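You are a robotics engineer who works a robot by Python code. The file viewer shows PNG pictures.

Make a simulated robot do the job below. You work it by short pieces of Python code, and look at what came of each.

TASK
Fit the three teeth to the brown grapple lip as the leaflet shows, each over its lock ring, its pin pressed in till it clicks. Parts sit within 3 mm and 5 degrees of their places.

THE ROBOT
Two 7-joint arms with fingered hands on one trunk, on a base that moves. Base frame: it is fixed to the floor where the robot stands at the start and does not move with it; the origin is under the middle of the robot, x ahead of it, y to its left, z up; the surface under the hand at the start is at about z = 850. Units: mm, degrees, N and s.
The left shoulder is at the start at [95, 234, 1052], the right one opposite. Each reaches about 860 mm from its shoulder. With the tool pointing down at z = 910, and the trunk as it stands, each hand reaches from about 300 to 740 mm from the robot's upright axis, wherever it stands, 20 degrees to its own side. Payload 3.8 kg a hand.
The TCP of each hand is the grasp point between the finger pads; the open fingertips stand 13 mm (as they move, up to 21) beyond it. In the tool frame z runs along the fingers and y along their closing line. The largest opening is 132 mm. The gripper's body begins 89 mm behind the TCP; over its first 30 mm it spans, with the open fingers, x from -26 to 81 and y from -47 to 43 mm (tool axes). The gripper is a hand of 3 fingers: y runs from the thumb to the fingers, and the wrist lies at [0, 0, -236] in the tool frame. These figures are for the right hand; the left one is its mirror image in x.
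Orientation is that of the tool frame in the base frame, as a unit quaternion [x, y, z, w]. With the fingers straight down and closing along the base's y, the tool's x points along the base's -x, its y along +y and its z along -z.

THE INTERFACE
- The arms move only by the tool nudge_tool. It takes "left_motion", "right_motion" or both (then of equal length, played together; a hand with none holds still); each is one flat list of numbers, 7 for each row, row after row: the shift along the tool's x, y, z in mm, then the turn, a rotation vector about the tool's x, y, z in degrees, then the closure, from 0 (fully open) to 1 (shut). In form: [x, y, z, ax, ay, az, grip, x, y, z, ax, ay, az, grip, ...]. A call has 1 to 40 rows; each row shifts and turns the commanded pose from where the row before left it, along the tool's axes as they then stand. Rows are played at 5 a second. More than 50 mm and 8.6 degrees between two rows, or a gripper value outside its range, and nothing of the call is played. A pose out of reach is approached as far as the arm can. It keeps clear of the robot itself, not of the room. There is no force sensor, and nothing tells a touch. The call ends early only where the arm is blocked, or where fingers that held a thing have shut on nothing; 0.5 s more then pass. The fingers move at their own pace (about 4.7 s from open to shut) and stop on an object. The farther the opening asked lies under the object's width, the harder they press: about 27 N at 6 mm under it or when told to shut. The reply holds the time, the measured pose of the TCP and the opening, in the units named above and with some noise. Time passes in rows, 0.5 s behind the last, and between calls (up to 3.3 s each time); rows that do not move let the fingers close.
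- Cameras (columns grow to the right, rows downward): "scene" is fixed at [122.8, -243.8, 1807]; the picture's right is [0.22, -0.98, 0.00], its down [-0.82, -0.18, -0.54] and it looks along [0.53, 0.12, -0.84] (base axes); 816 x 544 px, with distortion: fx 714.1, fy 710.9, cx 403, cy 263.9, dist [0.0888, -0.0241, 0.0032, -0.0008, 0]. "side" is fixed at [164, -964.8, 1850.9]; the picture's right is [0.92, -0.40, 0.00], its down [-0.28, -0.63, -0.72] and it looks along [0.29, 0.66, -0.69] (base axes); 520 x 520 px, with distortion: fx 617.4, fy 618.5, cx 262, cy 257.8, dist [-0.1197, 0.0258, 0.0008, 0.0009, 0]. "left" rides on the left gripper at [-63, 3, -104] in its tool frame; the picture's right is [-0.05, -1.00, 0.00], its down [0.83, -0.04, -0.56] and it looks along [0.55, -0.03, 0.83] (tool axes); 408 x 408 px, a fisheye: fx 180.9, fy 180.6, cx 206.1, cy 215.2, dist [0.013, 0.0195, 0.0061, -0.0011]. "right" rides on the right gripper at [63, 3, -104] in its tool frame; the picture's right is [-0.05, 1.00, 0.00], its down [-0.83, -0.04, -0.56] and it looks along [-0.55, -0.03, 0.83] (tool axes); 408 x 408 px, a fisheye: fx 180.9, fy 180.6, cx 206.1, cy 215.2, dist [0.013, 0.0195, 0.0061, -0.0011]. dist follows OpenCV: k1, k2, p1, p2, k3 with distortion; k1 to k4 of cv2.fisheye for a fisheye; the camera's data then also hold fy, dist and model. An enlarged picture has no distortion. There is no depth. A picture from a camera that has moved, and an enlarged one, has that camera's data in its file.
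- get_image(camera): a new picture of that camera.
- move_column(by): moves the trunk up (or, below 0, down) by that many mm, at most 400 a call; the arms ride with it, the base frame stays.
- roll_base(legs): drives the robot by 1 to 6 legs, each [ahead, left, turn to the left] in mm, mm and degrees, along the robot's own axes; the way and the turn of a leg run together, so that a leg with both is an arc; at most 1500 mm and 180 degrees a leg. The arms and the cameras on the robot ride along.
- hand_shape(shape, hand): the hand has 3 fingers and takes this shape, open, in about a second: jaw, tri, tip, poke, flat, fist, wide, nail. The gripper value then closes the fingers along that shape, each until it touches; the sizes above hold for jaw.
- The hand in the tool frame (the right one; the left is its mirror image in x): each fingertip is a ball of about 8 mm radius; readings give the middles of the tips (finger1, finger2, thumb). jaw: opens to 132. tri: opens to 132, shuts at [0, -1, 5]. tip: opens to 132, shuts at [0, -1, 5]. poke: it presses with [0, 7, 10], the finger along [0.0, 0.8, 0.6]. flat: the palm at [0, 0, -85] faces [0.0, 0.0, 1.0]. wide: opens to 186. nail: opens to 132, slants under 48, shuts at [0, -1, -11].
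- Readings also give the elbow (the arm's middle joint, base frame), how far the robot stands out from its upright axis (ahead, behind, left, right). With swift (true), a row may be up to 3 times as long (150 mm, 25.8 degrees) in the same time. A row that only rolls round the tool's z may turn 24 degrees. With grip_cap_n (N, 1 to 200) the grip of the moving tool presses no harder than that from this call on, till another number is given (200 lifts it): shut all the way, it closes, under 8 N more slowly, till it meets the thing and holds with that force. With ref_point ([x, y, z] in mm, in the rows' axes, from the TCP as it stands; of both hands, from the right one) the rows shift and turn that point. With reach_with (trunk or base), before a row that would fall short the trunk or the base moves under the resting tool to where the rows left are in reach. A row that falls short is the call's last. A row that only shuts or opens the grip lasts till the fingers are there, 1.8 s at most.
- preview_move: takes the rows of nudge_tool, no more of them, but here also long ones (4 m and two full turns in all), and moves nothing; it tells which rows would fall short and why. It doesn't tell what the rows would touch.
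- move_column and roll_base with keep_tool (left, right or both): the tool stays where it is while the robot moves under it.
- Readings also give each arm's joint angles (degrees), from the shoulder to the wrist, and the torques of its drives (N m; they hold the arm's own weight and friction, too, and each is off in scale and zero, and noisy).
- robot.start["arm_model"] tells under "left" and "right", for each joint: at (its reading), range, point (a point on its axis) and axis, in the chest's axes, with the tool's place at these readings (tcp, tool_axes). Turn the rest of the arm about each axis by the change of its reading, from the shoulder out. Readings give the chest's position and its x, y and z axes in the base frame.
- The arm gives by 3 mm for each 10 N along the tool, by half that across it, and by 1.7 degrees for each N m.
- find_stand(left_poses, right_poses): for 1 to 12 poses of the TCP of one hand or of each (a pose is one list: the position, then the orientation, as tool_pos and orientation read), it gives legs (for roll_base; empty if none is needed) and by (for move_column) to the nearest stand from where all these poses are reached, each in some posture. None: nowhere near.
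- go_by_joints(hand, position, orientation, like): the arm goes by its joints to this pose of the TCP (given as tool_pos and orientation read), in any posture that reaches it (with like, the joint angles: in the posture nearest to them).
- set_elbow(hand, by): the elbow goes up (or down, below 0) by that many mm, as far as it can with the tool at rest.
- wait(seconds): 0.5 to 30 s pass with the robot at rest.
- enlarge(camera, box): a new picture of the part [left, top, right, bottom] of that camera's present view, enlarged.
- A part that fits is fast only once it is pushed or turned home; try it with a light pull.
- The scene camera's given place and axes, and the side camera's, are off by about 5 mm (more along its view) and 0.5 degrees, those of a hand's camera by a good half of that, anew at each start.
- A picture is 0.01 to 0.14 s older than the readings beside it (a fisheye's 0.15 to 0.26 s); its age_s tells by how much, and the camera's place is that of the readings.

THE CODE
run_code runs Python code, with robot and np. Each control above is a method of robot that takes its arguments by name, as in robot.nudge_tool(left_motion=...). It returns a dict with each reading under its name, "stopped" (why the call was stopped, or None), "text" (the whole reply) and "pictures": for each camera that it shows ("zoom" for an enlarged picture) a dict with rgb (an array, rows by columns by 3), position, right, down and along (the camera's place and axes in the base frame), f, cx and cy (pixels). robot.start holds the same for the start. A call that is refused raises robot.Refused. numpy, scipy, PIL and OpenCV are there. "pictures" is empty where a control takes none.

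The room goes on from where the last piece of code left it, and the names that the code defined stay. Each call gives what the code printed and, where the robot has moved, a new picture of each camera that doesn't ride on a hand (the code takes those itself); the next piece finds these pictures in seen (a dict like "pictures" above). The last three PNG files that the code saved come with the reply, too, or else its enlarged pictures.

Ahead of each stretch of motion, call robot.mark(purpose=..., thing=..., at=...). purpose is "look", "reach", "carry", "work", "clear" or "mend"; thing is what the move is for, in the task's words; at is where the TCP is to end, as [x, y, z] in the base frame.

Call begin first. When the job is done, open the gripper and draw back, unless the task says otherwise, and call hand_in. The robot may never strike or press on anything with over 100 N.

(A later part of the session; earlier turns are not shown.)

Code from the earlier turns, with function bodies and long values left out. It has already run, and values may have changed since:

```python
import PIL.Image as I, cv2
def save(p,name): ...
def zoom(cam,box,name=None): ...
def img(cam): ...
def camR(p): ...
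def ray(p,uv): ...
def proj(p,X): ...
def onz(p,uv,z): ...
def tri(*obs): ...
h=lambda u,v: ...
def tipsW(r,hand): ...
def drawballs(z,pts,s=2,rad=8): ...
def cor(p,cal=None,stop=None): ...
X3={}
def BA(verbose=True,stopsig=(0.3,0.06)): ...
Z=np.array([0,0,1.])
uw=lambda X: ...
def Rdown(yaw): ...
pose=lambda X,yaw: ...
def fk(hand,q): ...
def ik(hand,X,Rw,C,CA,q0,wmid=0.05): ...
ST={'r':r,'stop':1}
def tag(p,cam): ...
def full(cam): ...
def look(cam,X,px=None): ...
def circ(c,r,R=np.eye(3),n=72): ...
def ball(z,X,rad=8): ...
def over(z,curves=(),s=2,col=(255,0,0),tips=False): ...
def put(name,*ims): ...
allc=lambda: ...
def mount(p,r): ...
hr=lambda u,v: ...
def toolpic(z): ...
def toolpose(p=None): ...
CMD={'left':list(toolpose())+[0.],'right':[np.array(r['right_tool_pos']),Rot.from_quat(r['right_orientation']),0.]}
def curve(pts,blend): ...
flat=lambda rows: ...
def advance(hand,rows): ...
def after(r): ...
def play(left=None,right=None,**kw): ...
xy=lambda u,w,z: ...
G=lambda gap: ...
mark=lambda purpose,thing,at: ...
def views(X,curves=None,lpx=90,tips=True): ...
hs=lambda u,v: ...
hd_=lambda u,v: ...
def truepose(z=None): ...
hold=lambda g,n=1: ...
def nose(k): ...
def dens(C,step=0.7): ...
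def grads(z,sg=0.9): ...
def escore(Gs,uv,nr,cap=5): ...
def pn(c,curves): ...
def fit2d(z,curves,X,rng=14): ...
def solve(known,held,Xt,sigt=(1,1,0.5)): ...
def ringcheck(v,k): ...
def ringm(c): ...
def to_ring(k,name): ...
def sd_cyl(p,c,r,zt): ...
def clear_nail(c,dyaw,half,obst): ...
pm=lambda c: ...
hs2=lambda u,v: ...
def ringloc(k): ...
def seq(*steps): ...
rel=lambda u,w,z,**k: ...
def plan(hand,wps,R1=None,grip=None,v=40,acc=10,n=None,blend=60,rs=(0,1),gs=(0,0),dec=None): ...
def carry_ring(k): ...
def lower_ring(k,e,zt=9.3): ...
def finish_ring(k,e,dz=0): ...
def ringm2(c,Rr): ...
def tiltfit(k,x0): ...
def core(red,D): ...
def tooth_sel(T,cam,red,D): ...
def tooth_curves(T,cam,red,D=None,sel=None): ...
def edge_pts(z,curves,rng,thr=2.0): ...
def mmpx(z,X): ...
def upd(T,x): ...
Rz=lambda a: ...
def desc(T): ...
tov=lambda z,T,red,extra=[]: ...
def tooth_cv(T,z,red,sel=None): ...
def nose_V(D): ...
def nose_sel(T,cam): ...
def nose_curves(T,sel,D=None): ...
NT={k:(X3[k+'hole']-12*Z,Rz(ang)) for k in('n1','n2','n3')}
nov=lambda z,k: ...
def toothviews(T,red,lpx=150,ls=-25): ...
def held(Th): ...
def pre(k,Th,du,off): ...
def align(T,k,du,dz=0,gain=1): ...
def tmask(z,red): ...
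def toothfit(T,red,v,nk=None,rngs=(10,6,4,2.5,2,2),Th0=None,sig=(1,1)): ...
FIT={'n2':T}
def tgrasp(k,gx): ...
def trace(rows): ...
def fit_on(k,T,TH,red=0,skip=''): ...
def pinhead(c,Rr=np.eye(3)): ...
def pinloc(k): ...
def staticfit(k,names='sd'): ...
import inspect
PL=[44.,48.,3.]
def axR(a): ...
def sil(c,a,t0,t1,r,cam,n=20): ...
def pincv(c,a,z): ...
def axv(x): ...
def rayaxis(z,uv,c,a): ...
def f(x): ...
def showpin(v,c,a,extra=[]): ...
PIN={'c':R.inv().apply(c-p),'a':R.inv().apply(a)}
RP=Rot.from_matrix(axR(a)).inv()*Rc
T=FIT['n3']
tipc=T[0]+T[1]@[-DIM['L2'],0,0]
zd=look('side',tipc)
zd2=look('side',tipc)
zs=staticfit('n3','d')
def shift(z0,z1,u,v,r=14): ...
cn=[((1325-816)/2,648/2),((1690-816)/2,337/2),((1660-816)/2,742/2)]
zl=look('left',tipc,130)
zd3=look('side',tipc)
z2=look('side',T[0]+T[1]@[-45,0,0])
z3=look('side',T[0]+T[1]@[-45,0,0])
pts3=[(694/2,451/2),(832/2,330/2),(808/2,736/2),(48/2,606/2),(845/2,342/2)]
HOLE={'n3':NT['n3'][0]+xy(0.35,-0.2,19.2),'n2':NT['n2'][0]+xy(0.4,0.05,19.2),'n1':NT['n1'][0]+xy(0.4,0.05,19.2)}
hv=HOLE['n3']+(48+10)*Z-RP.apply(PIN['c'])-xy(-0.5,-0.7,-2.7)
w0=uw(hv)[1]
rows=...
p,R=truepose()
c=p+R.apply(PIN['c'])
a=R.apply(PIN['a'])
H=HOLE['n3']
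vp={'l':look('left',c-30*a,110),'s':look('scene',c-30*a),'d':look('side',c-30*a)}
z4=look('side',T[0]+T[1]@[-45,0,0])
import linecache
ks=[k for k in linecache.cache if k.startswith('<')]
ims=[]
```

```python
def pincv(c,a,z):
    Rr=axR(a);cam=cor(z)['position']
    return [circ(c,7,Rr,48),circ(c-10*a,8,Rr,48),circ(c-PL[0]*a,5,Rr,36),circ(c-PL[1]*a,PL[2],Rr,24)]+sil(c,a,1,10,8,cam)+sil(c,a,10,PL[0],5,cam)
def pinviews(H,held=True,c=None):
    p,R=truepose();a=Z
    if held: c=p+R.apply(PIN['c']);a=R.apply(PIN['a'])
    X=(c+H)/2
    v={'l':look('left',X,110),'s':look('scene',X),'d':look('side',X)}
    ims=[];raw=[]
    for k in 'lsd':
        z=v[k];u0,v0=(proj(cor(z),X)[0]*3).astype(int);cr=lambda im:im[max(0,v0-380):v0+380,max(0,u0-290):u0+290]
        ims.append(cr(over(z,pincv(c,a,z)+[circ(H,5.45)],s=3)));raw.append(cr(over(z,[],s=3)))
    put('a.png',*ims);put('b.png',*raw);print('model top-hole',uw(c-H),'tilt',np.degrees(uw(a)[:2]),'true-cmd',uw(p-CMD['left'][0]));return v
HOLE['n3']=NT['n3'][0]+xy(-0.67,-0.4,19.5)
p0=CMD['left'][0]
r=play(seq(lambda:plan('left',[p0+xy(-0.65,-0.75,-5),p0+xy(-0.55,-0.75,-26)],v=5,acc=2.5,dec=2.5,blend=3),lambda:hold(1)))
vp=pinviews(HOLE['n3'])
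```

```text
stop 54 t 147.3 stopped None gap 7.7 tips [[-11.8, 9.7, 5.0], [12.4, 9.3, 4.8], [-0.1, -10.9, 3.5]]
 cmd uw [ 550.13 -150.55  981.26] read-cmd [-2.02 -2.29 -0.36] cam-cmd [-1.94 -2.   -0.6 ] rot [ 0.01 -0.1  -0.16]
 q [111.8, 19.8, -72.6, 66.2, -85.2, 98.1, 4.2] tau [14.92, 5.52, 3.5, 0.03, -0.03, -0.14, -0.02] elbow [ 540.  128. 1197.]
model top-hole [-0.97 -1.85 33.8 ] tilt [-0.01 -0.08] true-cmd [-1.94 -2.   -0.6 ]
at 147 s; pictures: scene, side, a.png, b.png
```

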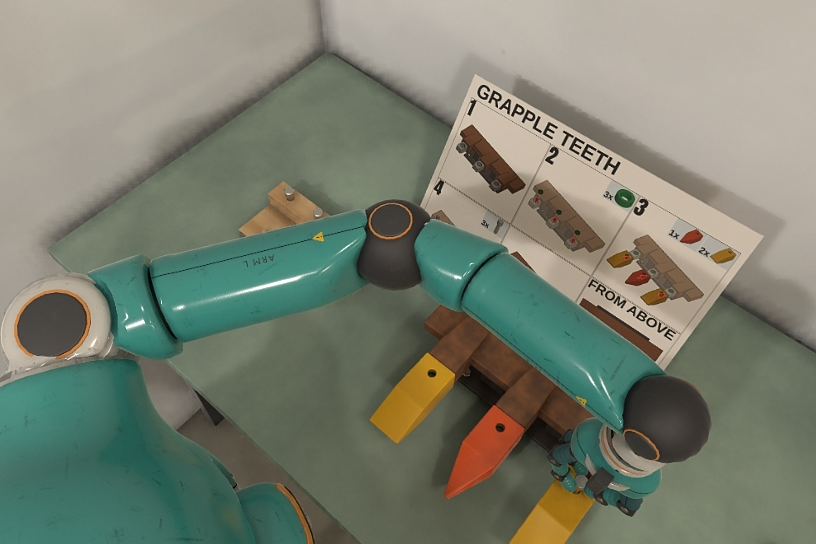

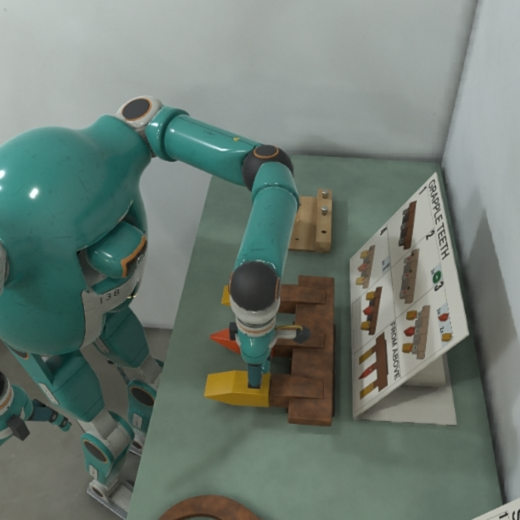

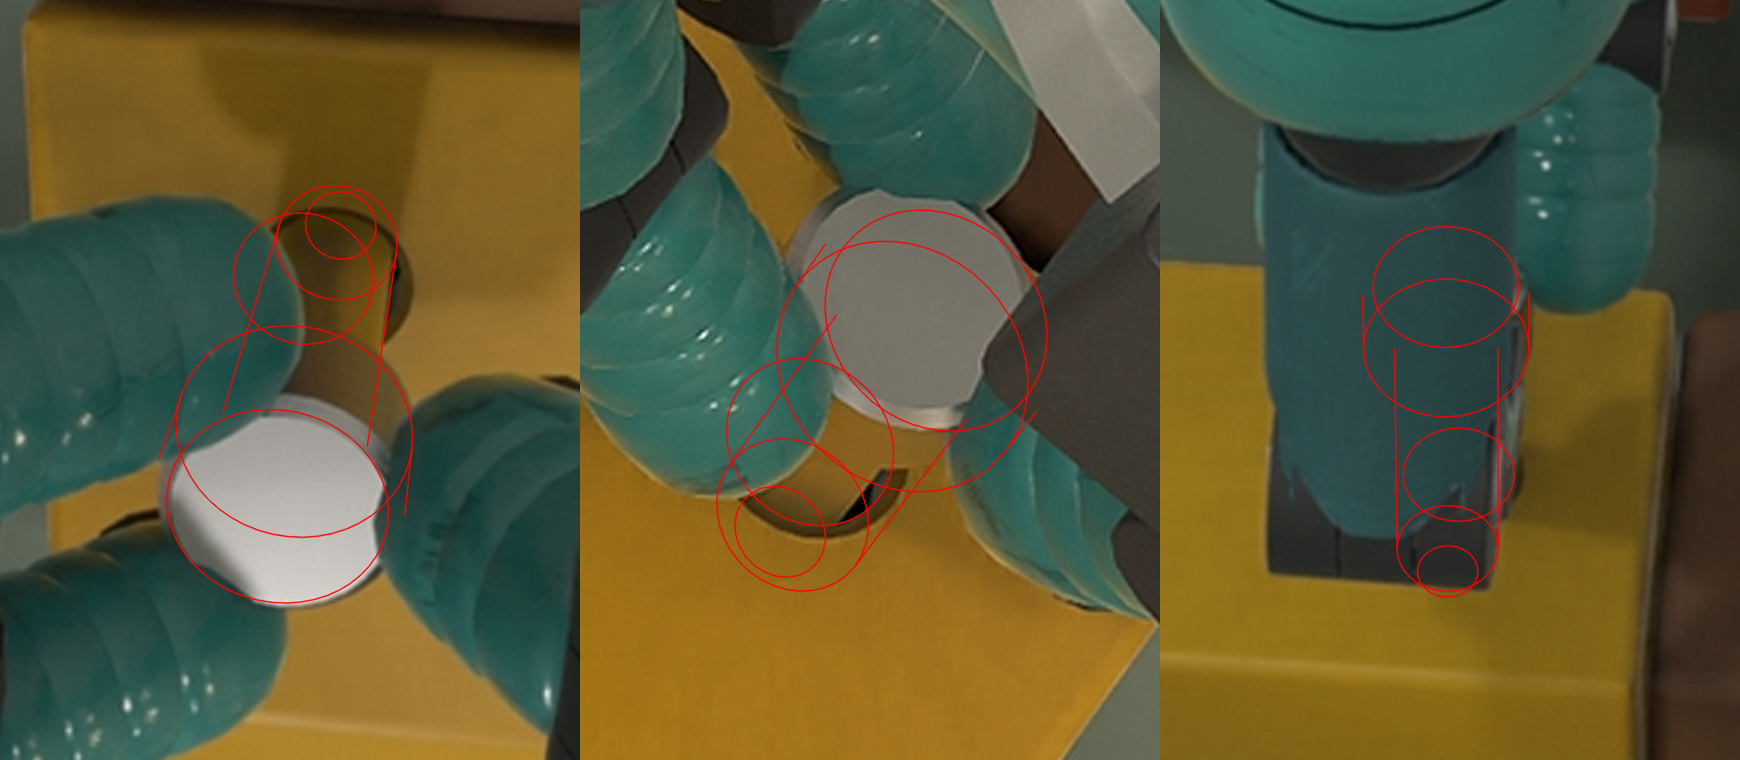

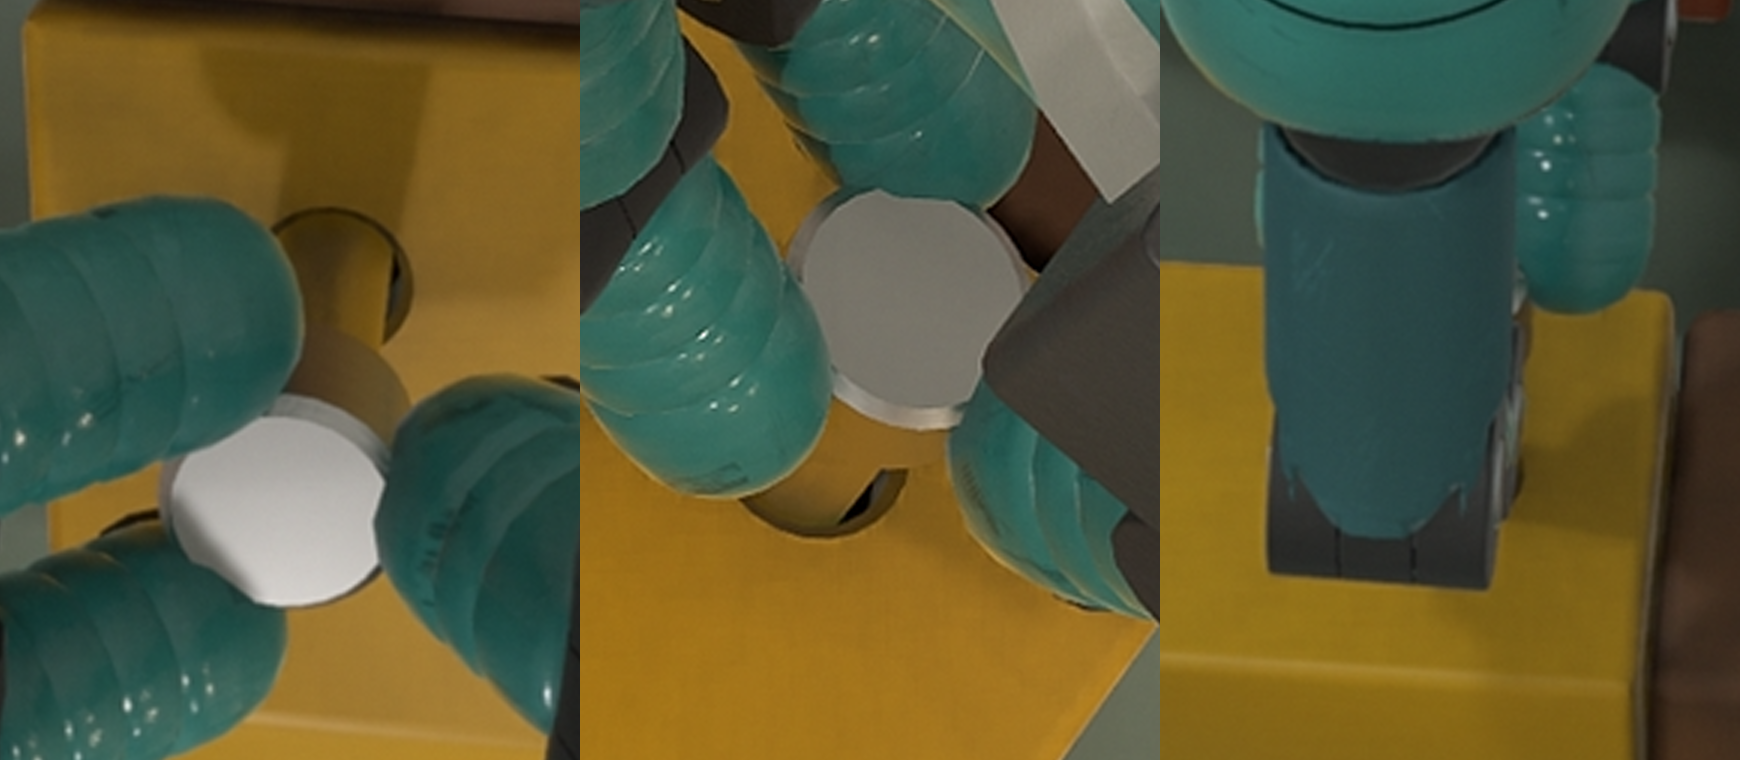

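```python
p0=CMD['left'][0]
mark('work','first pin',p0+xy(0.9,-0.1,-20))
r=play(seq(lambda:plan('left',[p0+xy(0.9,-0.1,-3),p0+xy(0.9,-0.1,-18.5)],v=4,acc=2,dec=1.5,blend=3),lambda:hold(1)))
vp=pinviews(HOLE['n3'])
```

```text
stop 55 t 149.0 stopped None gap 9.1 tips [[-11.2, 10.3, 3.5], [11.6, 9.9, 4.5], [-0.1, -10.9, 3.5]]
 cmd uw [ 551.03 -150.65  962.76] read-cmd [-2.13 -0.94  3.74] cam-cmd [-1.69 -1.42  4.14] rot [-0.24 -0.22 -0.12]
 q [110.6, 19.7, -73.3, 66.3, -86.1, 96.8, 4.0] tau [11.16, 3.89, 1.26, -0.03, -0.28, -0.32, -0.02] elbow [ 542.  123. 1188.]
model top-hole [ 0.19 -1.37 20.03] tilt [-0.13  0.17] true-cmd [-1.69 -1.42  4.14]
at 149 s; pictures: scene, side, a.png, b.png
```

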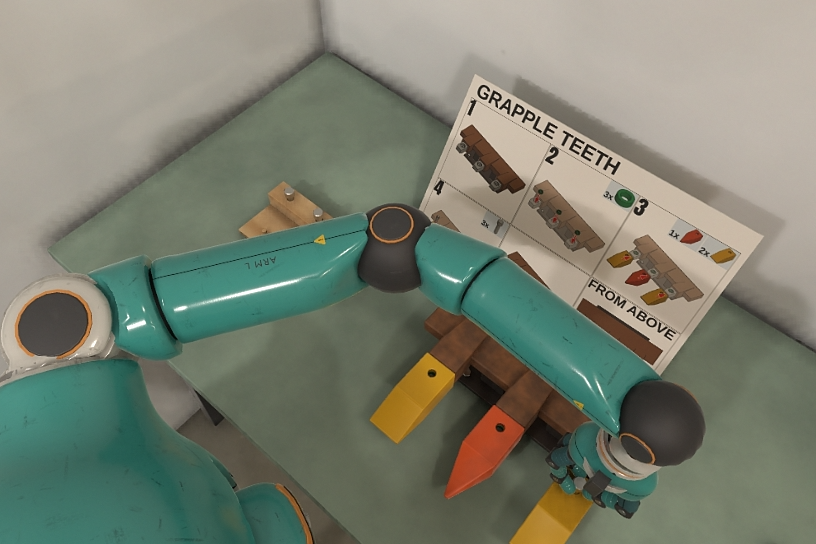

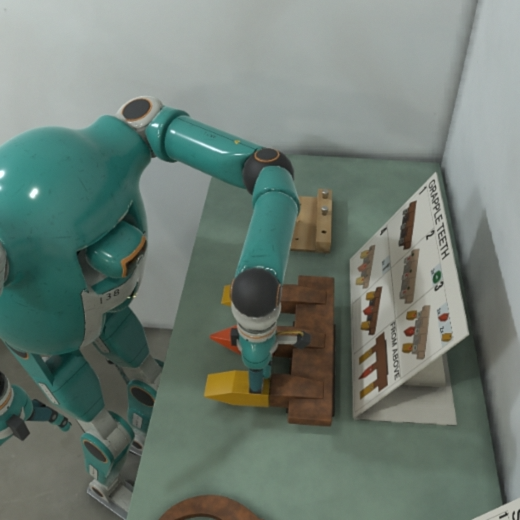

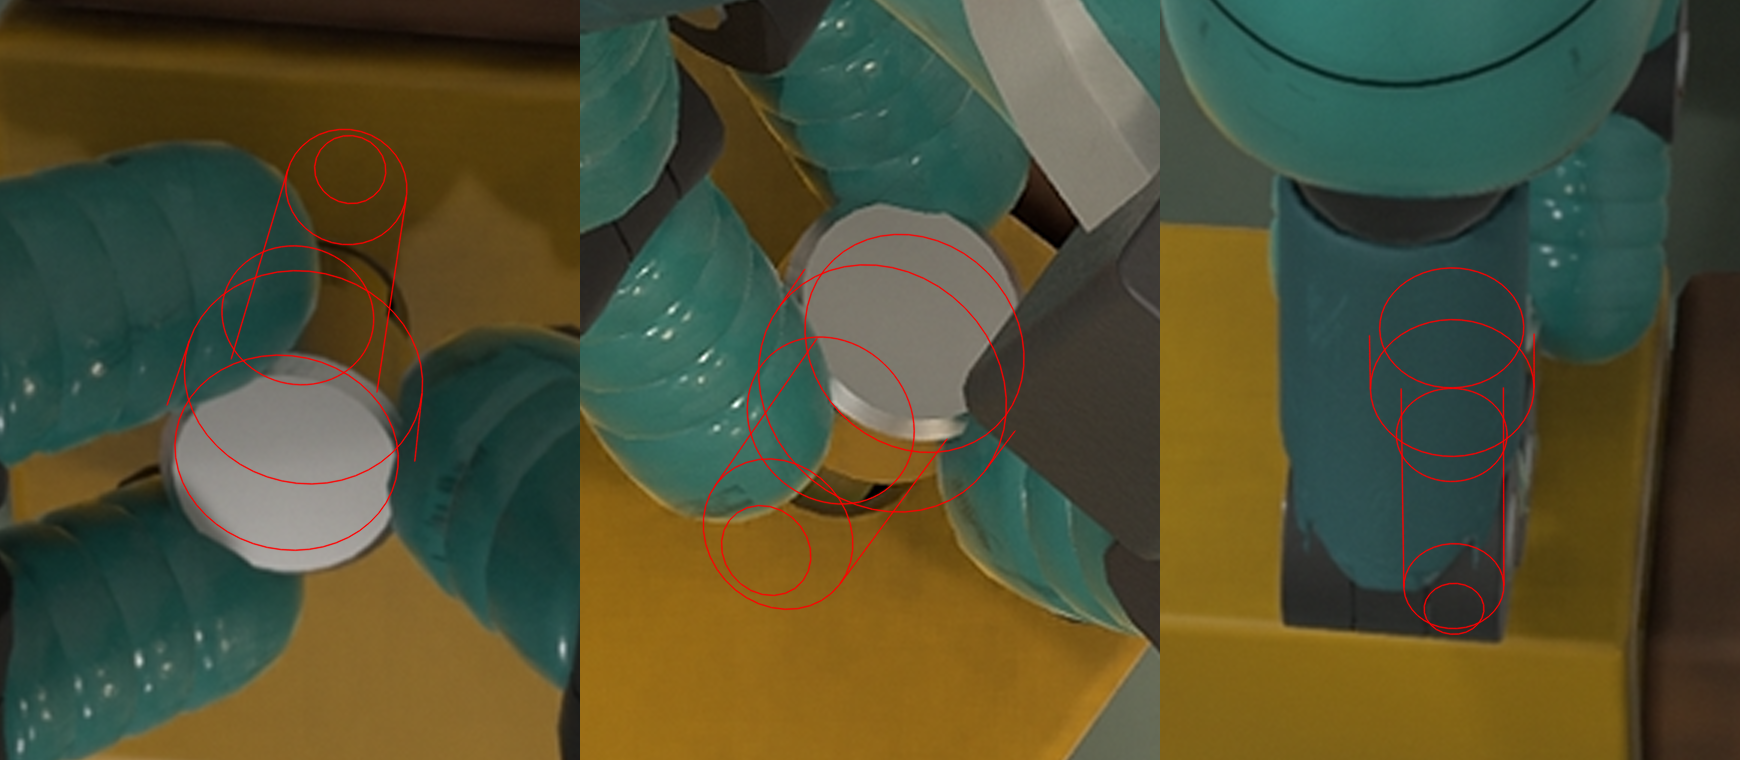

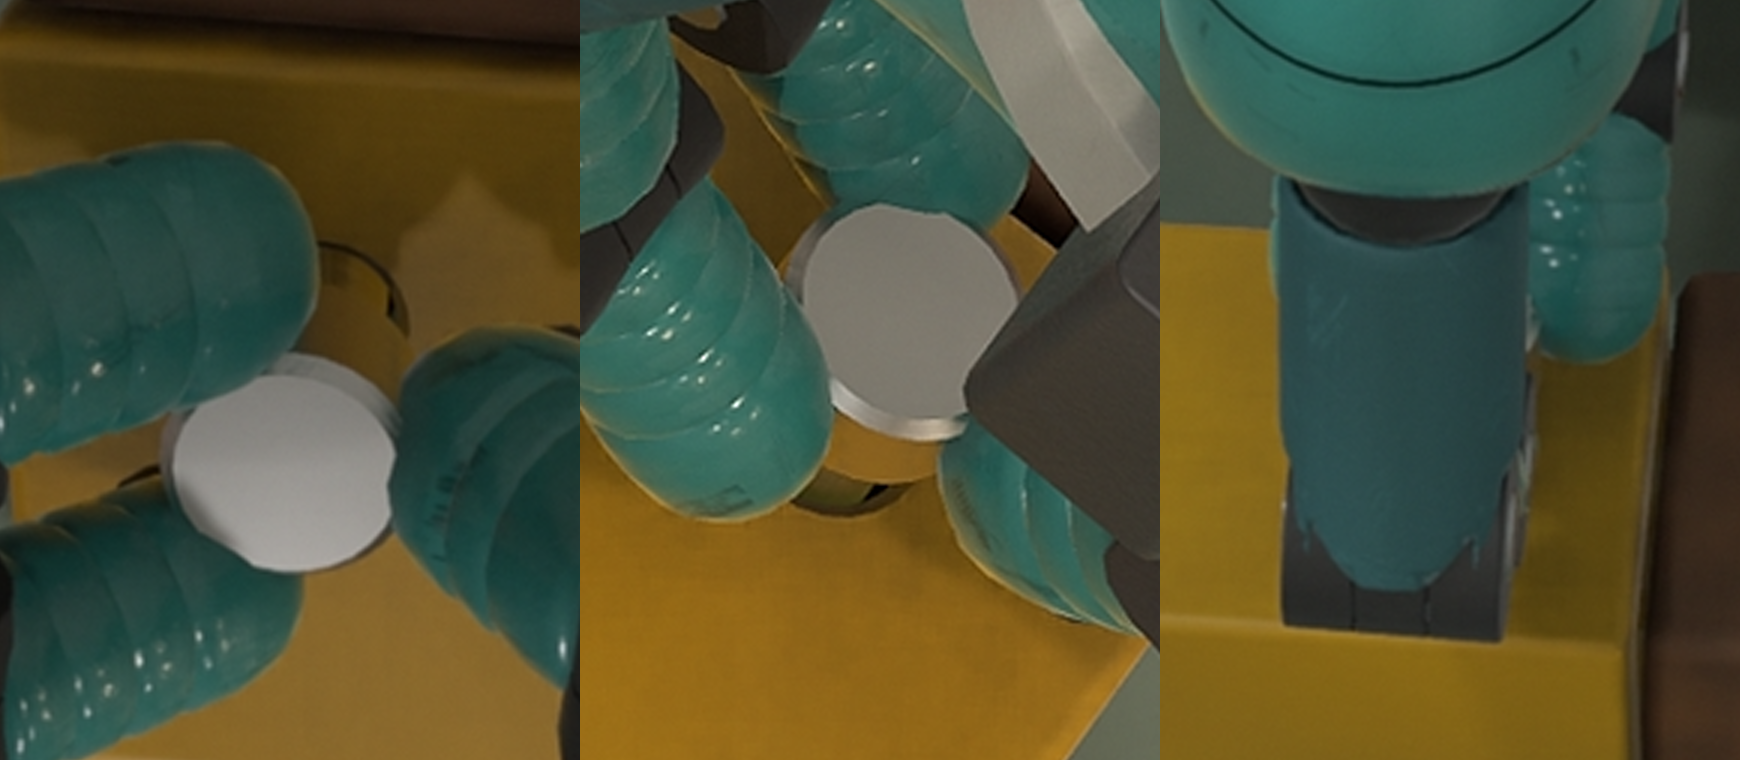

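```python
import glob,os
print(os.getcwd(),sorted(glob.glob('*.png')))
def headz(v,k,z0,rng=12):
    ax=NT[k][0];c=ax+(z0+19.4)*Z;z=v['s'];uv=fit2d(z,pinhead(c),c,rng);o,d=ray(cor(z),uv)
    A=np.c_[d,-Z];t=np.linalg.lstsq(A,ax-o,rcond=None)[0];X=o+d*t[0]
    print('head top by scene, off nose axis',uw(X-ax-19.4*Z));return X
X=headz(vp,'n3',22)
Lc=(X3['lf1']+X3['lf2'])/2*0.25+(X3['lf3']+X3['lf4'])/2*0.75
zq=look('side',Lc);put('a.png',over(zq,s=3))
```

```text
/workdir/runs/start0 ['a.png', 'b.png', 'c.png']
head top by scene, off nose axis [ 0.01 -0.5  23.11]
at 149 s; pictures: a.png
```

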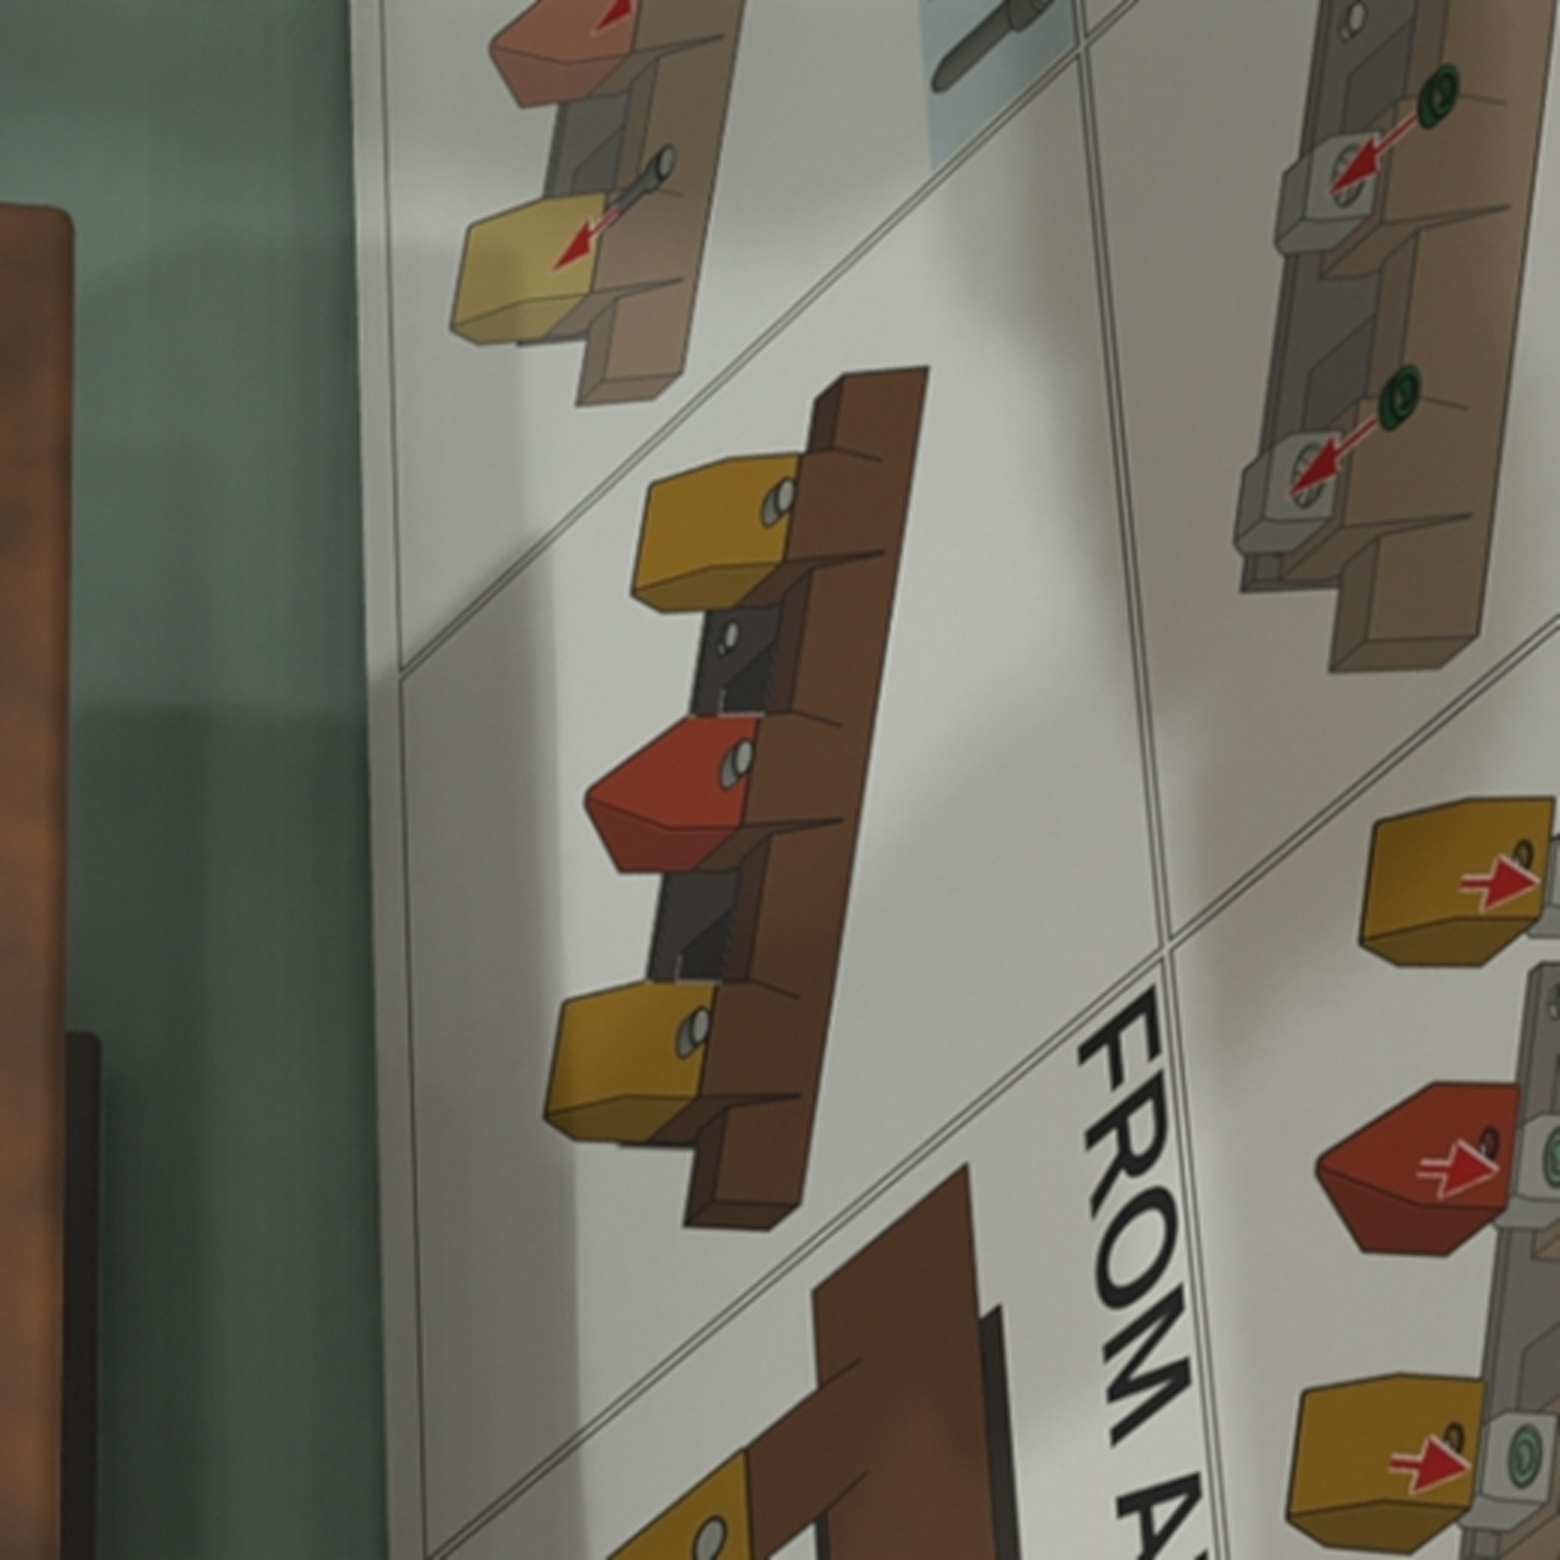

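```python
p0=CMD['left'][0].copy()
mark('work','first pin',p0+xy(0,-1,3))
r=play(seq(rel(0,0,5,v=5,acc=5),rel(0,-1,17,v=7,acc=4,grip=G(14)),lambda:hold(1),rel(0,0,-21,v=4,acc=3,dec=2),lambda:hold(1)),grip_cap_n=200)
X=HOLE['n3']+xy(0.6,0.2,12)
vp=pinviews(HOLE['n3'],False,X);X=headz(vp,'n3',16,20)
```

```text
stop 56 t 153.2 stopped None gap 0.1 tips [[-12.1, 0.9, 3.9], [12.0, 1.1, 2.7], [-0.2, -0.4, -0.3]]
 cmd uw [ 551.03 -151.65  963.76] read-cmd [-0.76 -3.64  4.24] cam-cmd [-2.22 -3.33  3.99] rot [-0.49 -0.16 -0.19]
 q [110.9, 19.3, -73.2, 65.6, -86.1, 96.7, 3.7] tau [10.56, 5.46, 0.4, 0.15, -0.2, 0.59, 0.01] elbow [ 544.  122. 1194.]
model top-hole [ 0.6  0.2 12. ] tilt [0. 0.] true-cmd [-2.22 -3.33  3.99]
head top by scene, off nose axis [-0.13  4.71 19.44]
at 153 s; pictures: scene, side, a.png, b.png
```

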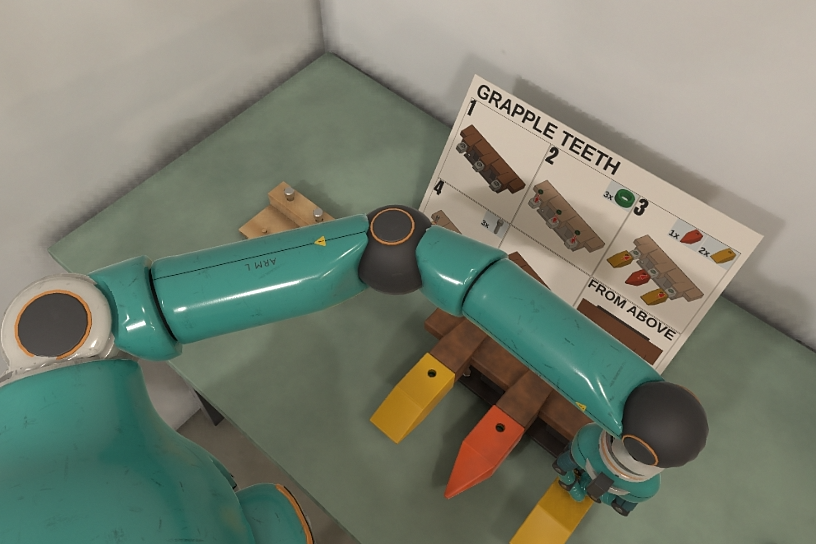

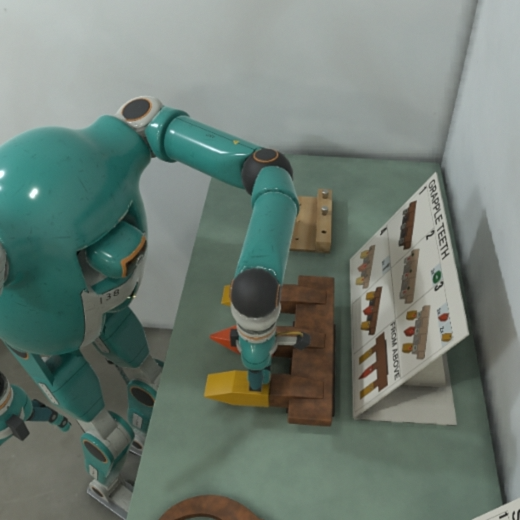

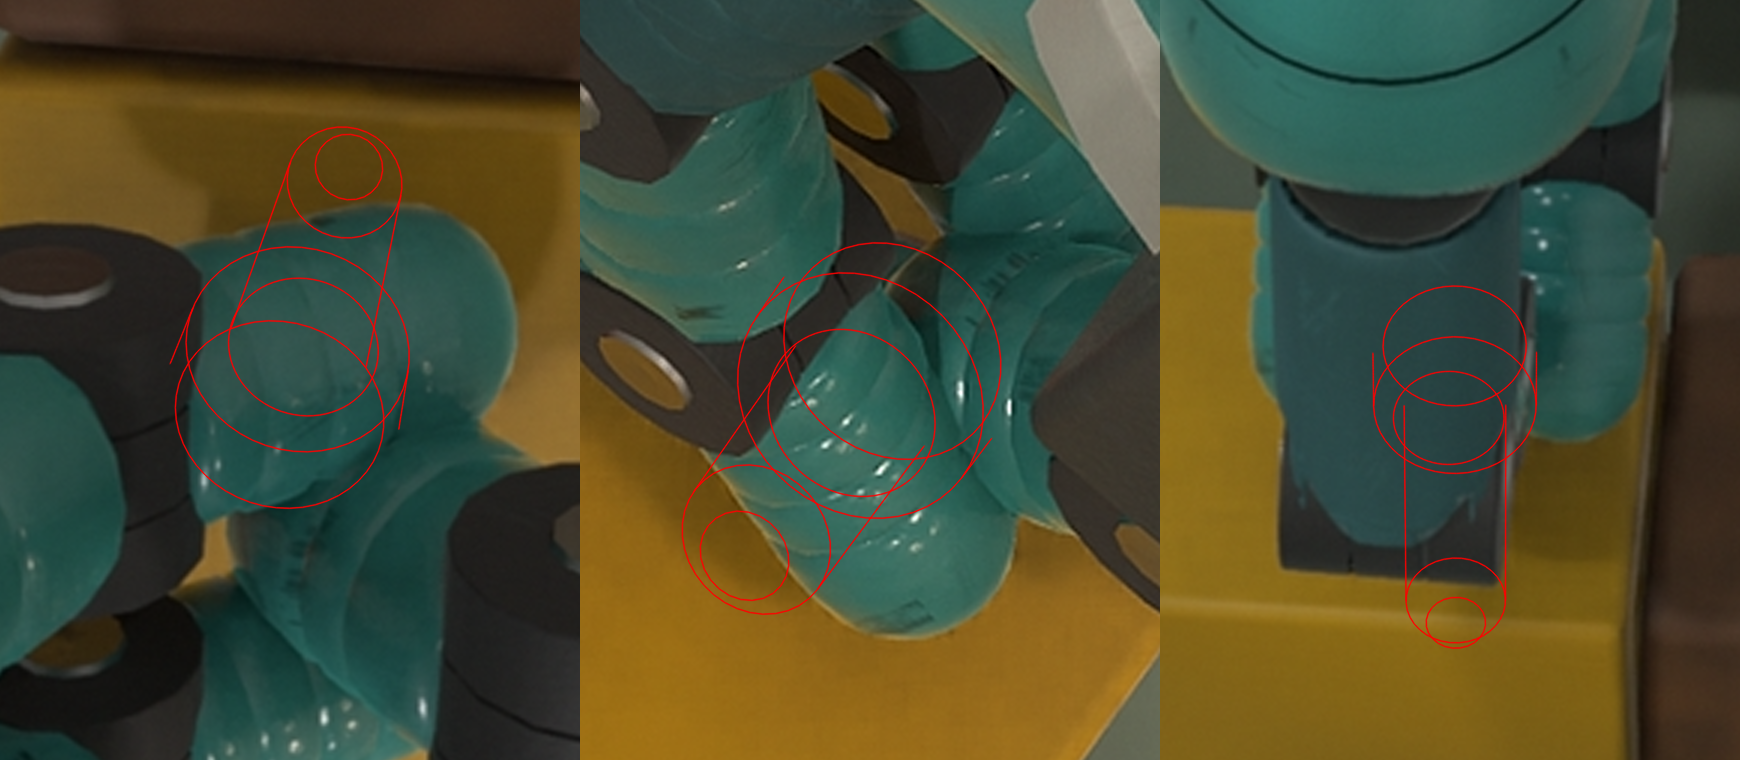

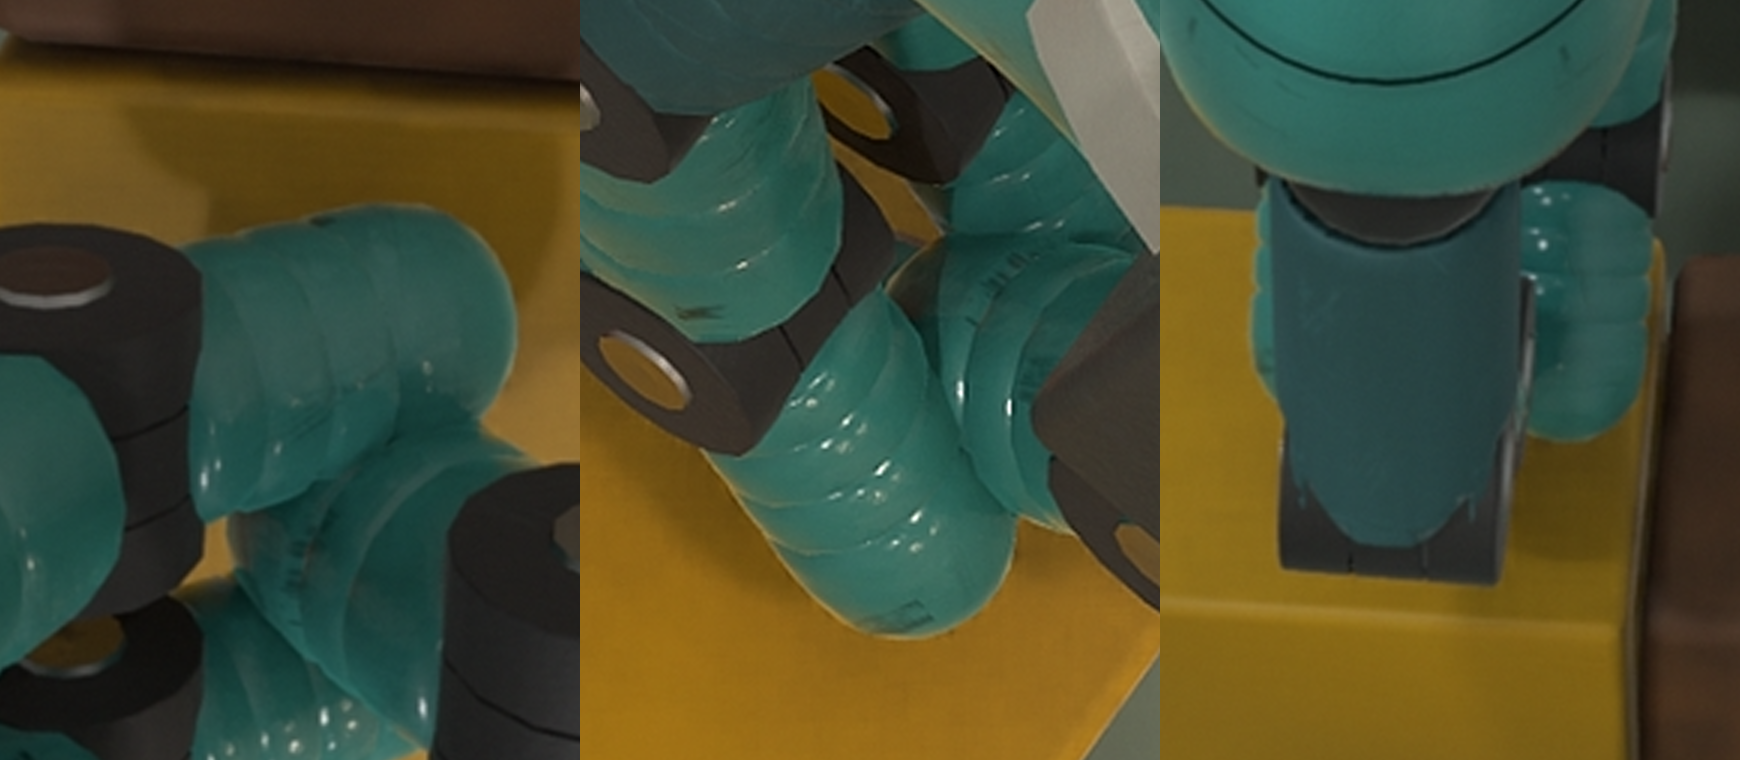

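```python
def tipz():
    r=ST['r'];p,R=truepose();p=(p+np.array(r['left_tool_pos']))/2
    return [uw(p+R.apply(t)-NT[KK][0]-19.3*Z) for t in r['left_fingertips']]
KK='n3';print(tipz())
r=play(seq(rel(0,0,-6,v=2,acc=2)))
print(tipz())
vp=pinviews(HOLE['n3'],False,NT['n3'][0]+29.4*Z)
```

```text
[array([11.59, -6.43, 17.72]), array([-12.52,  -6.24,  18.78]), array([-0.35, -8.01, 21.73])]
stop 57 t 154.5 stopped None gap 0.1 tips [[-11.9, -0.1, 3.1], [11.8, 0.2, 3.0], [0.0, 2.0, -1.4]]
 cmd uw [ 551.03 -151.65  957.76] read-cmd [-2.36 -4.88  7.54] cam-cmd [-2.06 -4.55  7.3 ] rot [-0.49 -0.33 -0.3 ]
 q [110.7, 19.2, -73.3, 65.7, -86.4, 96.3, 3.8] tau [6.94, 4.17, -1.84, 0.28, 0.14, 1.25, -0.02] elbow [ 540.  123. 1189.]
[array([10.67, -8.74, 15.78]), array([-13.03,  -8.32,  15.68]), array([-1.27, -6.93, 20.32])]
model top-hole [0.67 0.4  9.9 ] tilt [0. 0.] true-cmd [-2.06 -4.55  7.3 ]
at 154 s; pictures: scene, side, a.png, b.png
```

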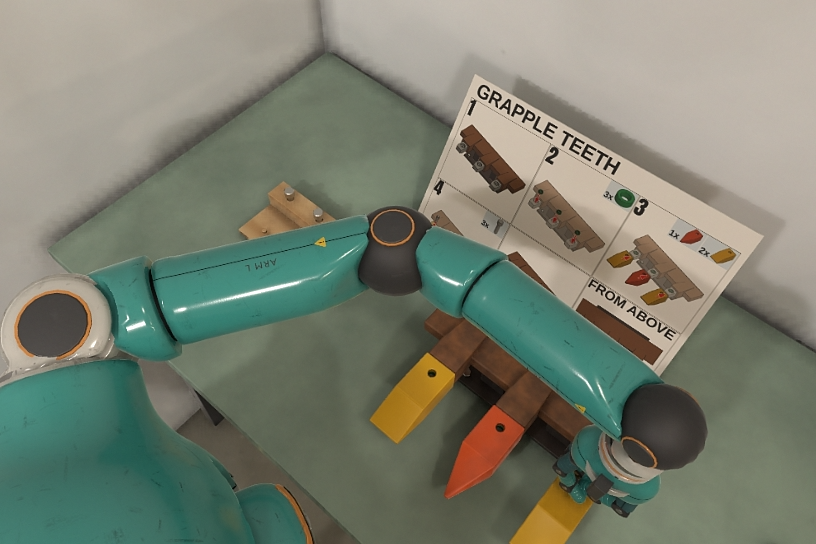

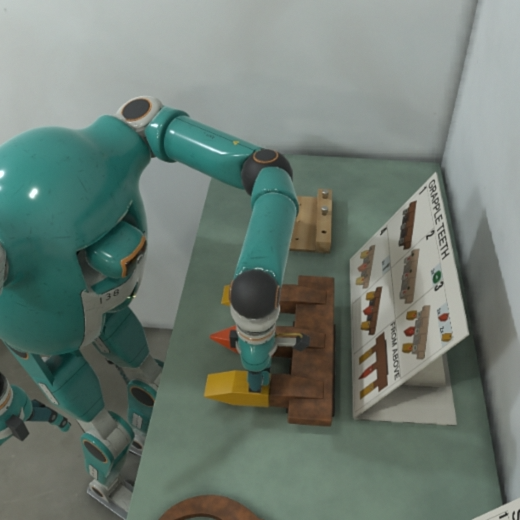

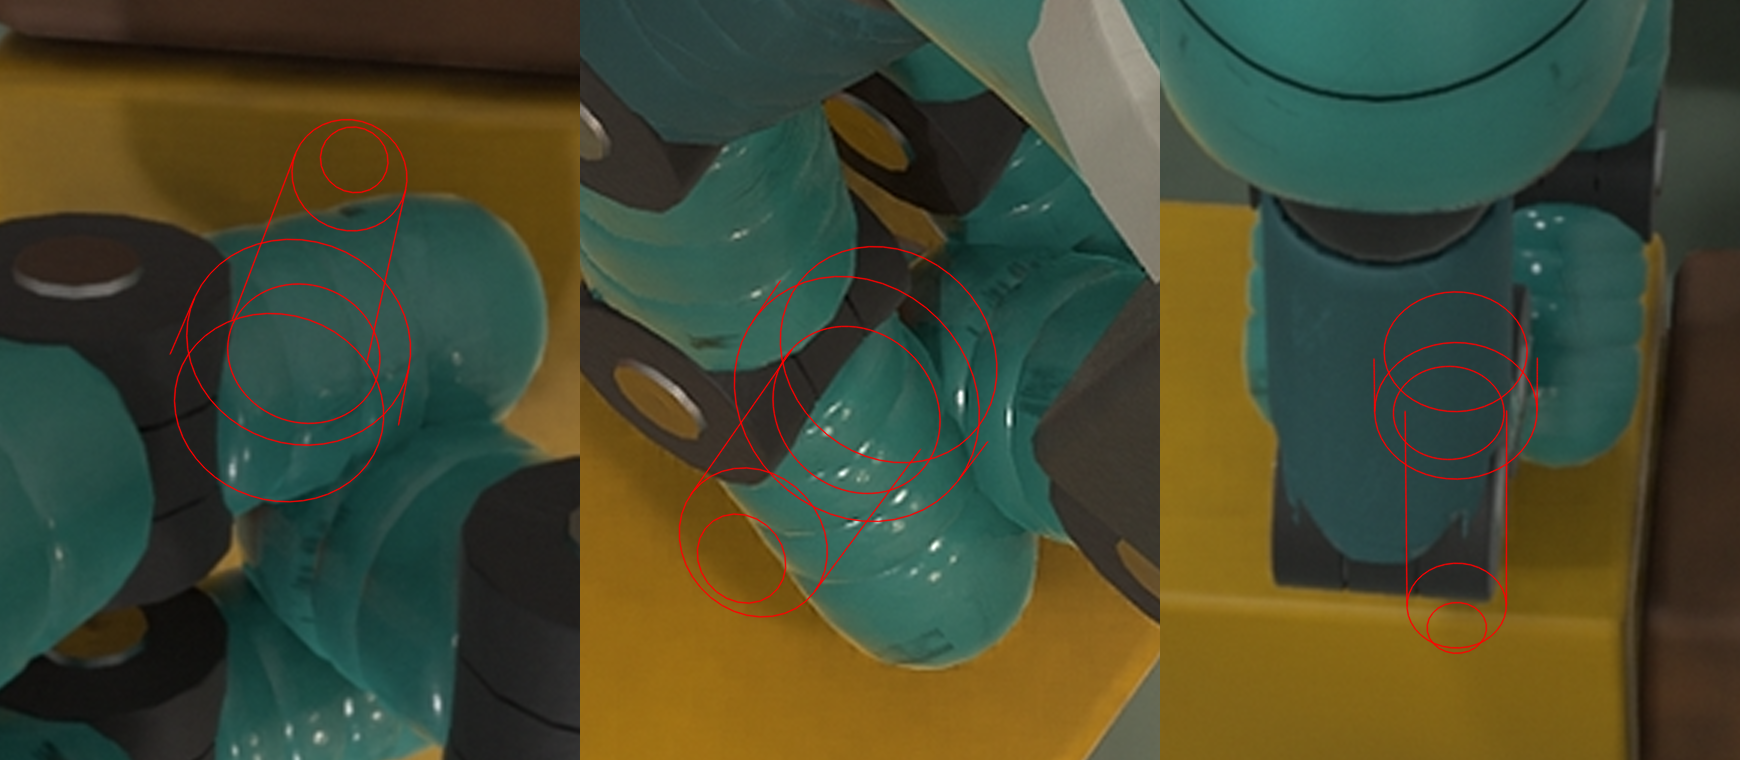

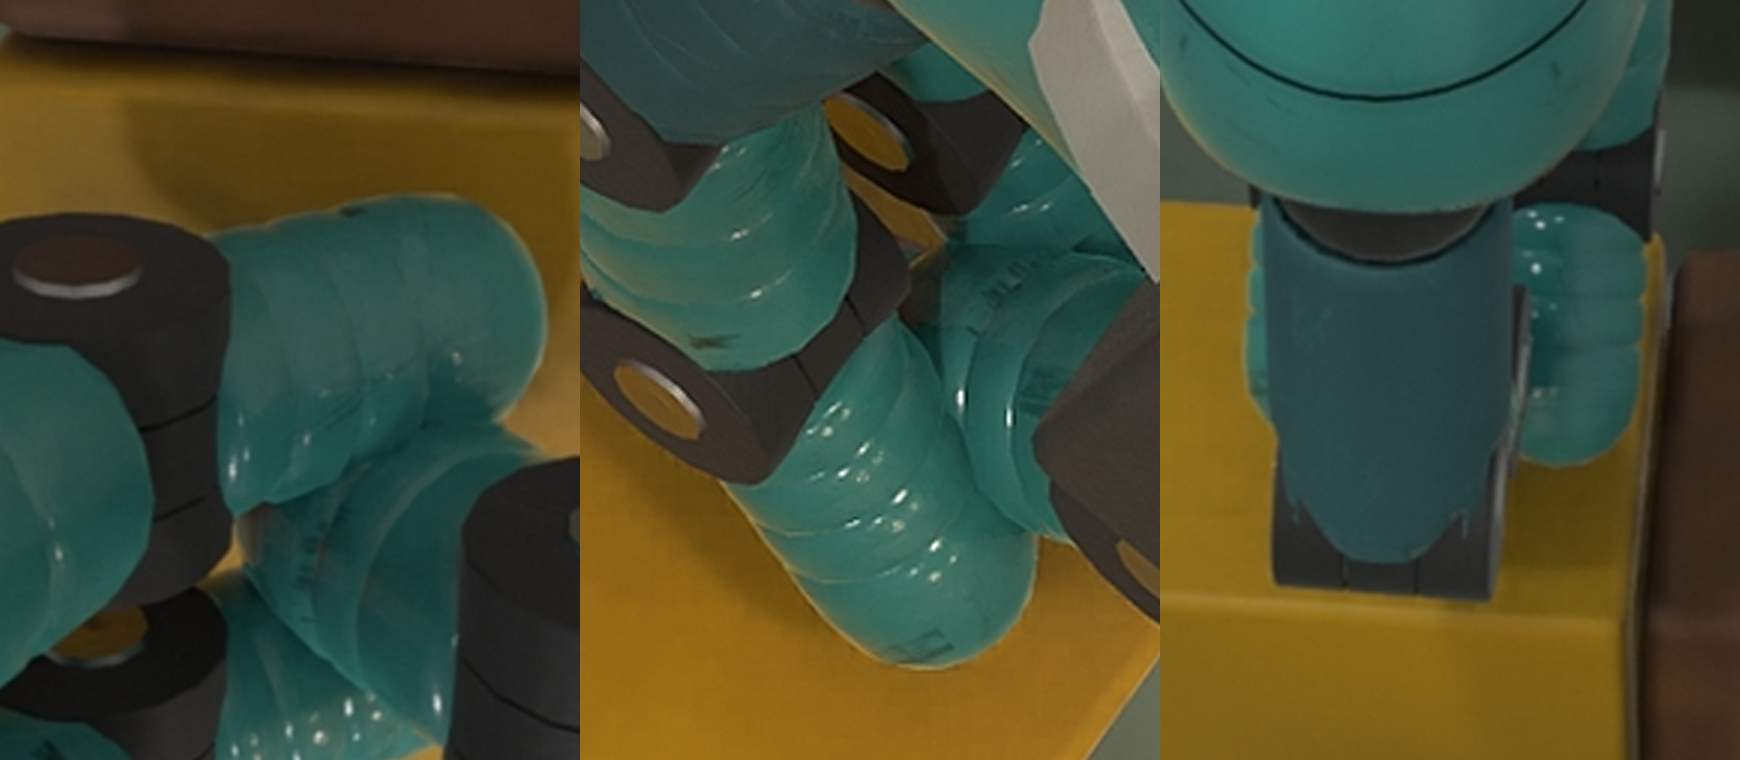

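```python
r=play(seq(rel(0,0.5,15,v=6,acc=4),rel(0,0.7,1,v=2,acc=2,grip=G(15)),lambda:hold(G(15))))
print(tipz())
vp=pinviews(HOLE['n3'],False,NT['n3'][0]+29.4*Z);X=headz(vp,'n3',11,8)
```

```text
stop 58 t 156.9 stopped None gap 16.5 tips [[-11.9, 15.6, 5.3], [12.1, 15.5, 6.3], [0.6, -16.7, 4.4]]
 cmd uw [ 551.03 -150.45  973.76] read-cmd [-0.08 -0.92 -3.26] cam-cmd [-1.52 -1.92 -2.79] rot [ 0.06 -0.09 -0.19]
 q [111.1, 19.7, -73.2, 66.1, -85.7, 97.3, 4.0] tau [17.22, 5.71, 4.88, -0.23, -0.06, -0.05, -0.05] elbow [ 543.  124. 1190.]
[array([12.12, 11.64, 20.45]), array([-11.87,  11.71,  19.31]), array([ -0.48, -20.58,  18.5 ])]
model top-hole [0.67 0.4  9.9 ] tilt [0. 0.] true-cmd [-1.52 -1.92 -2.79]
head top by scene, off nose axis [-0.01  0.42 10.07]
at 157 s; pictures: scene, side, a.png, b.png
```

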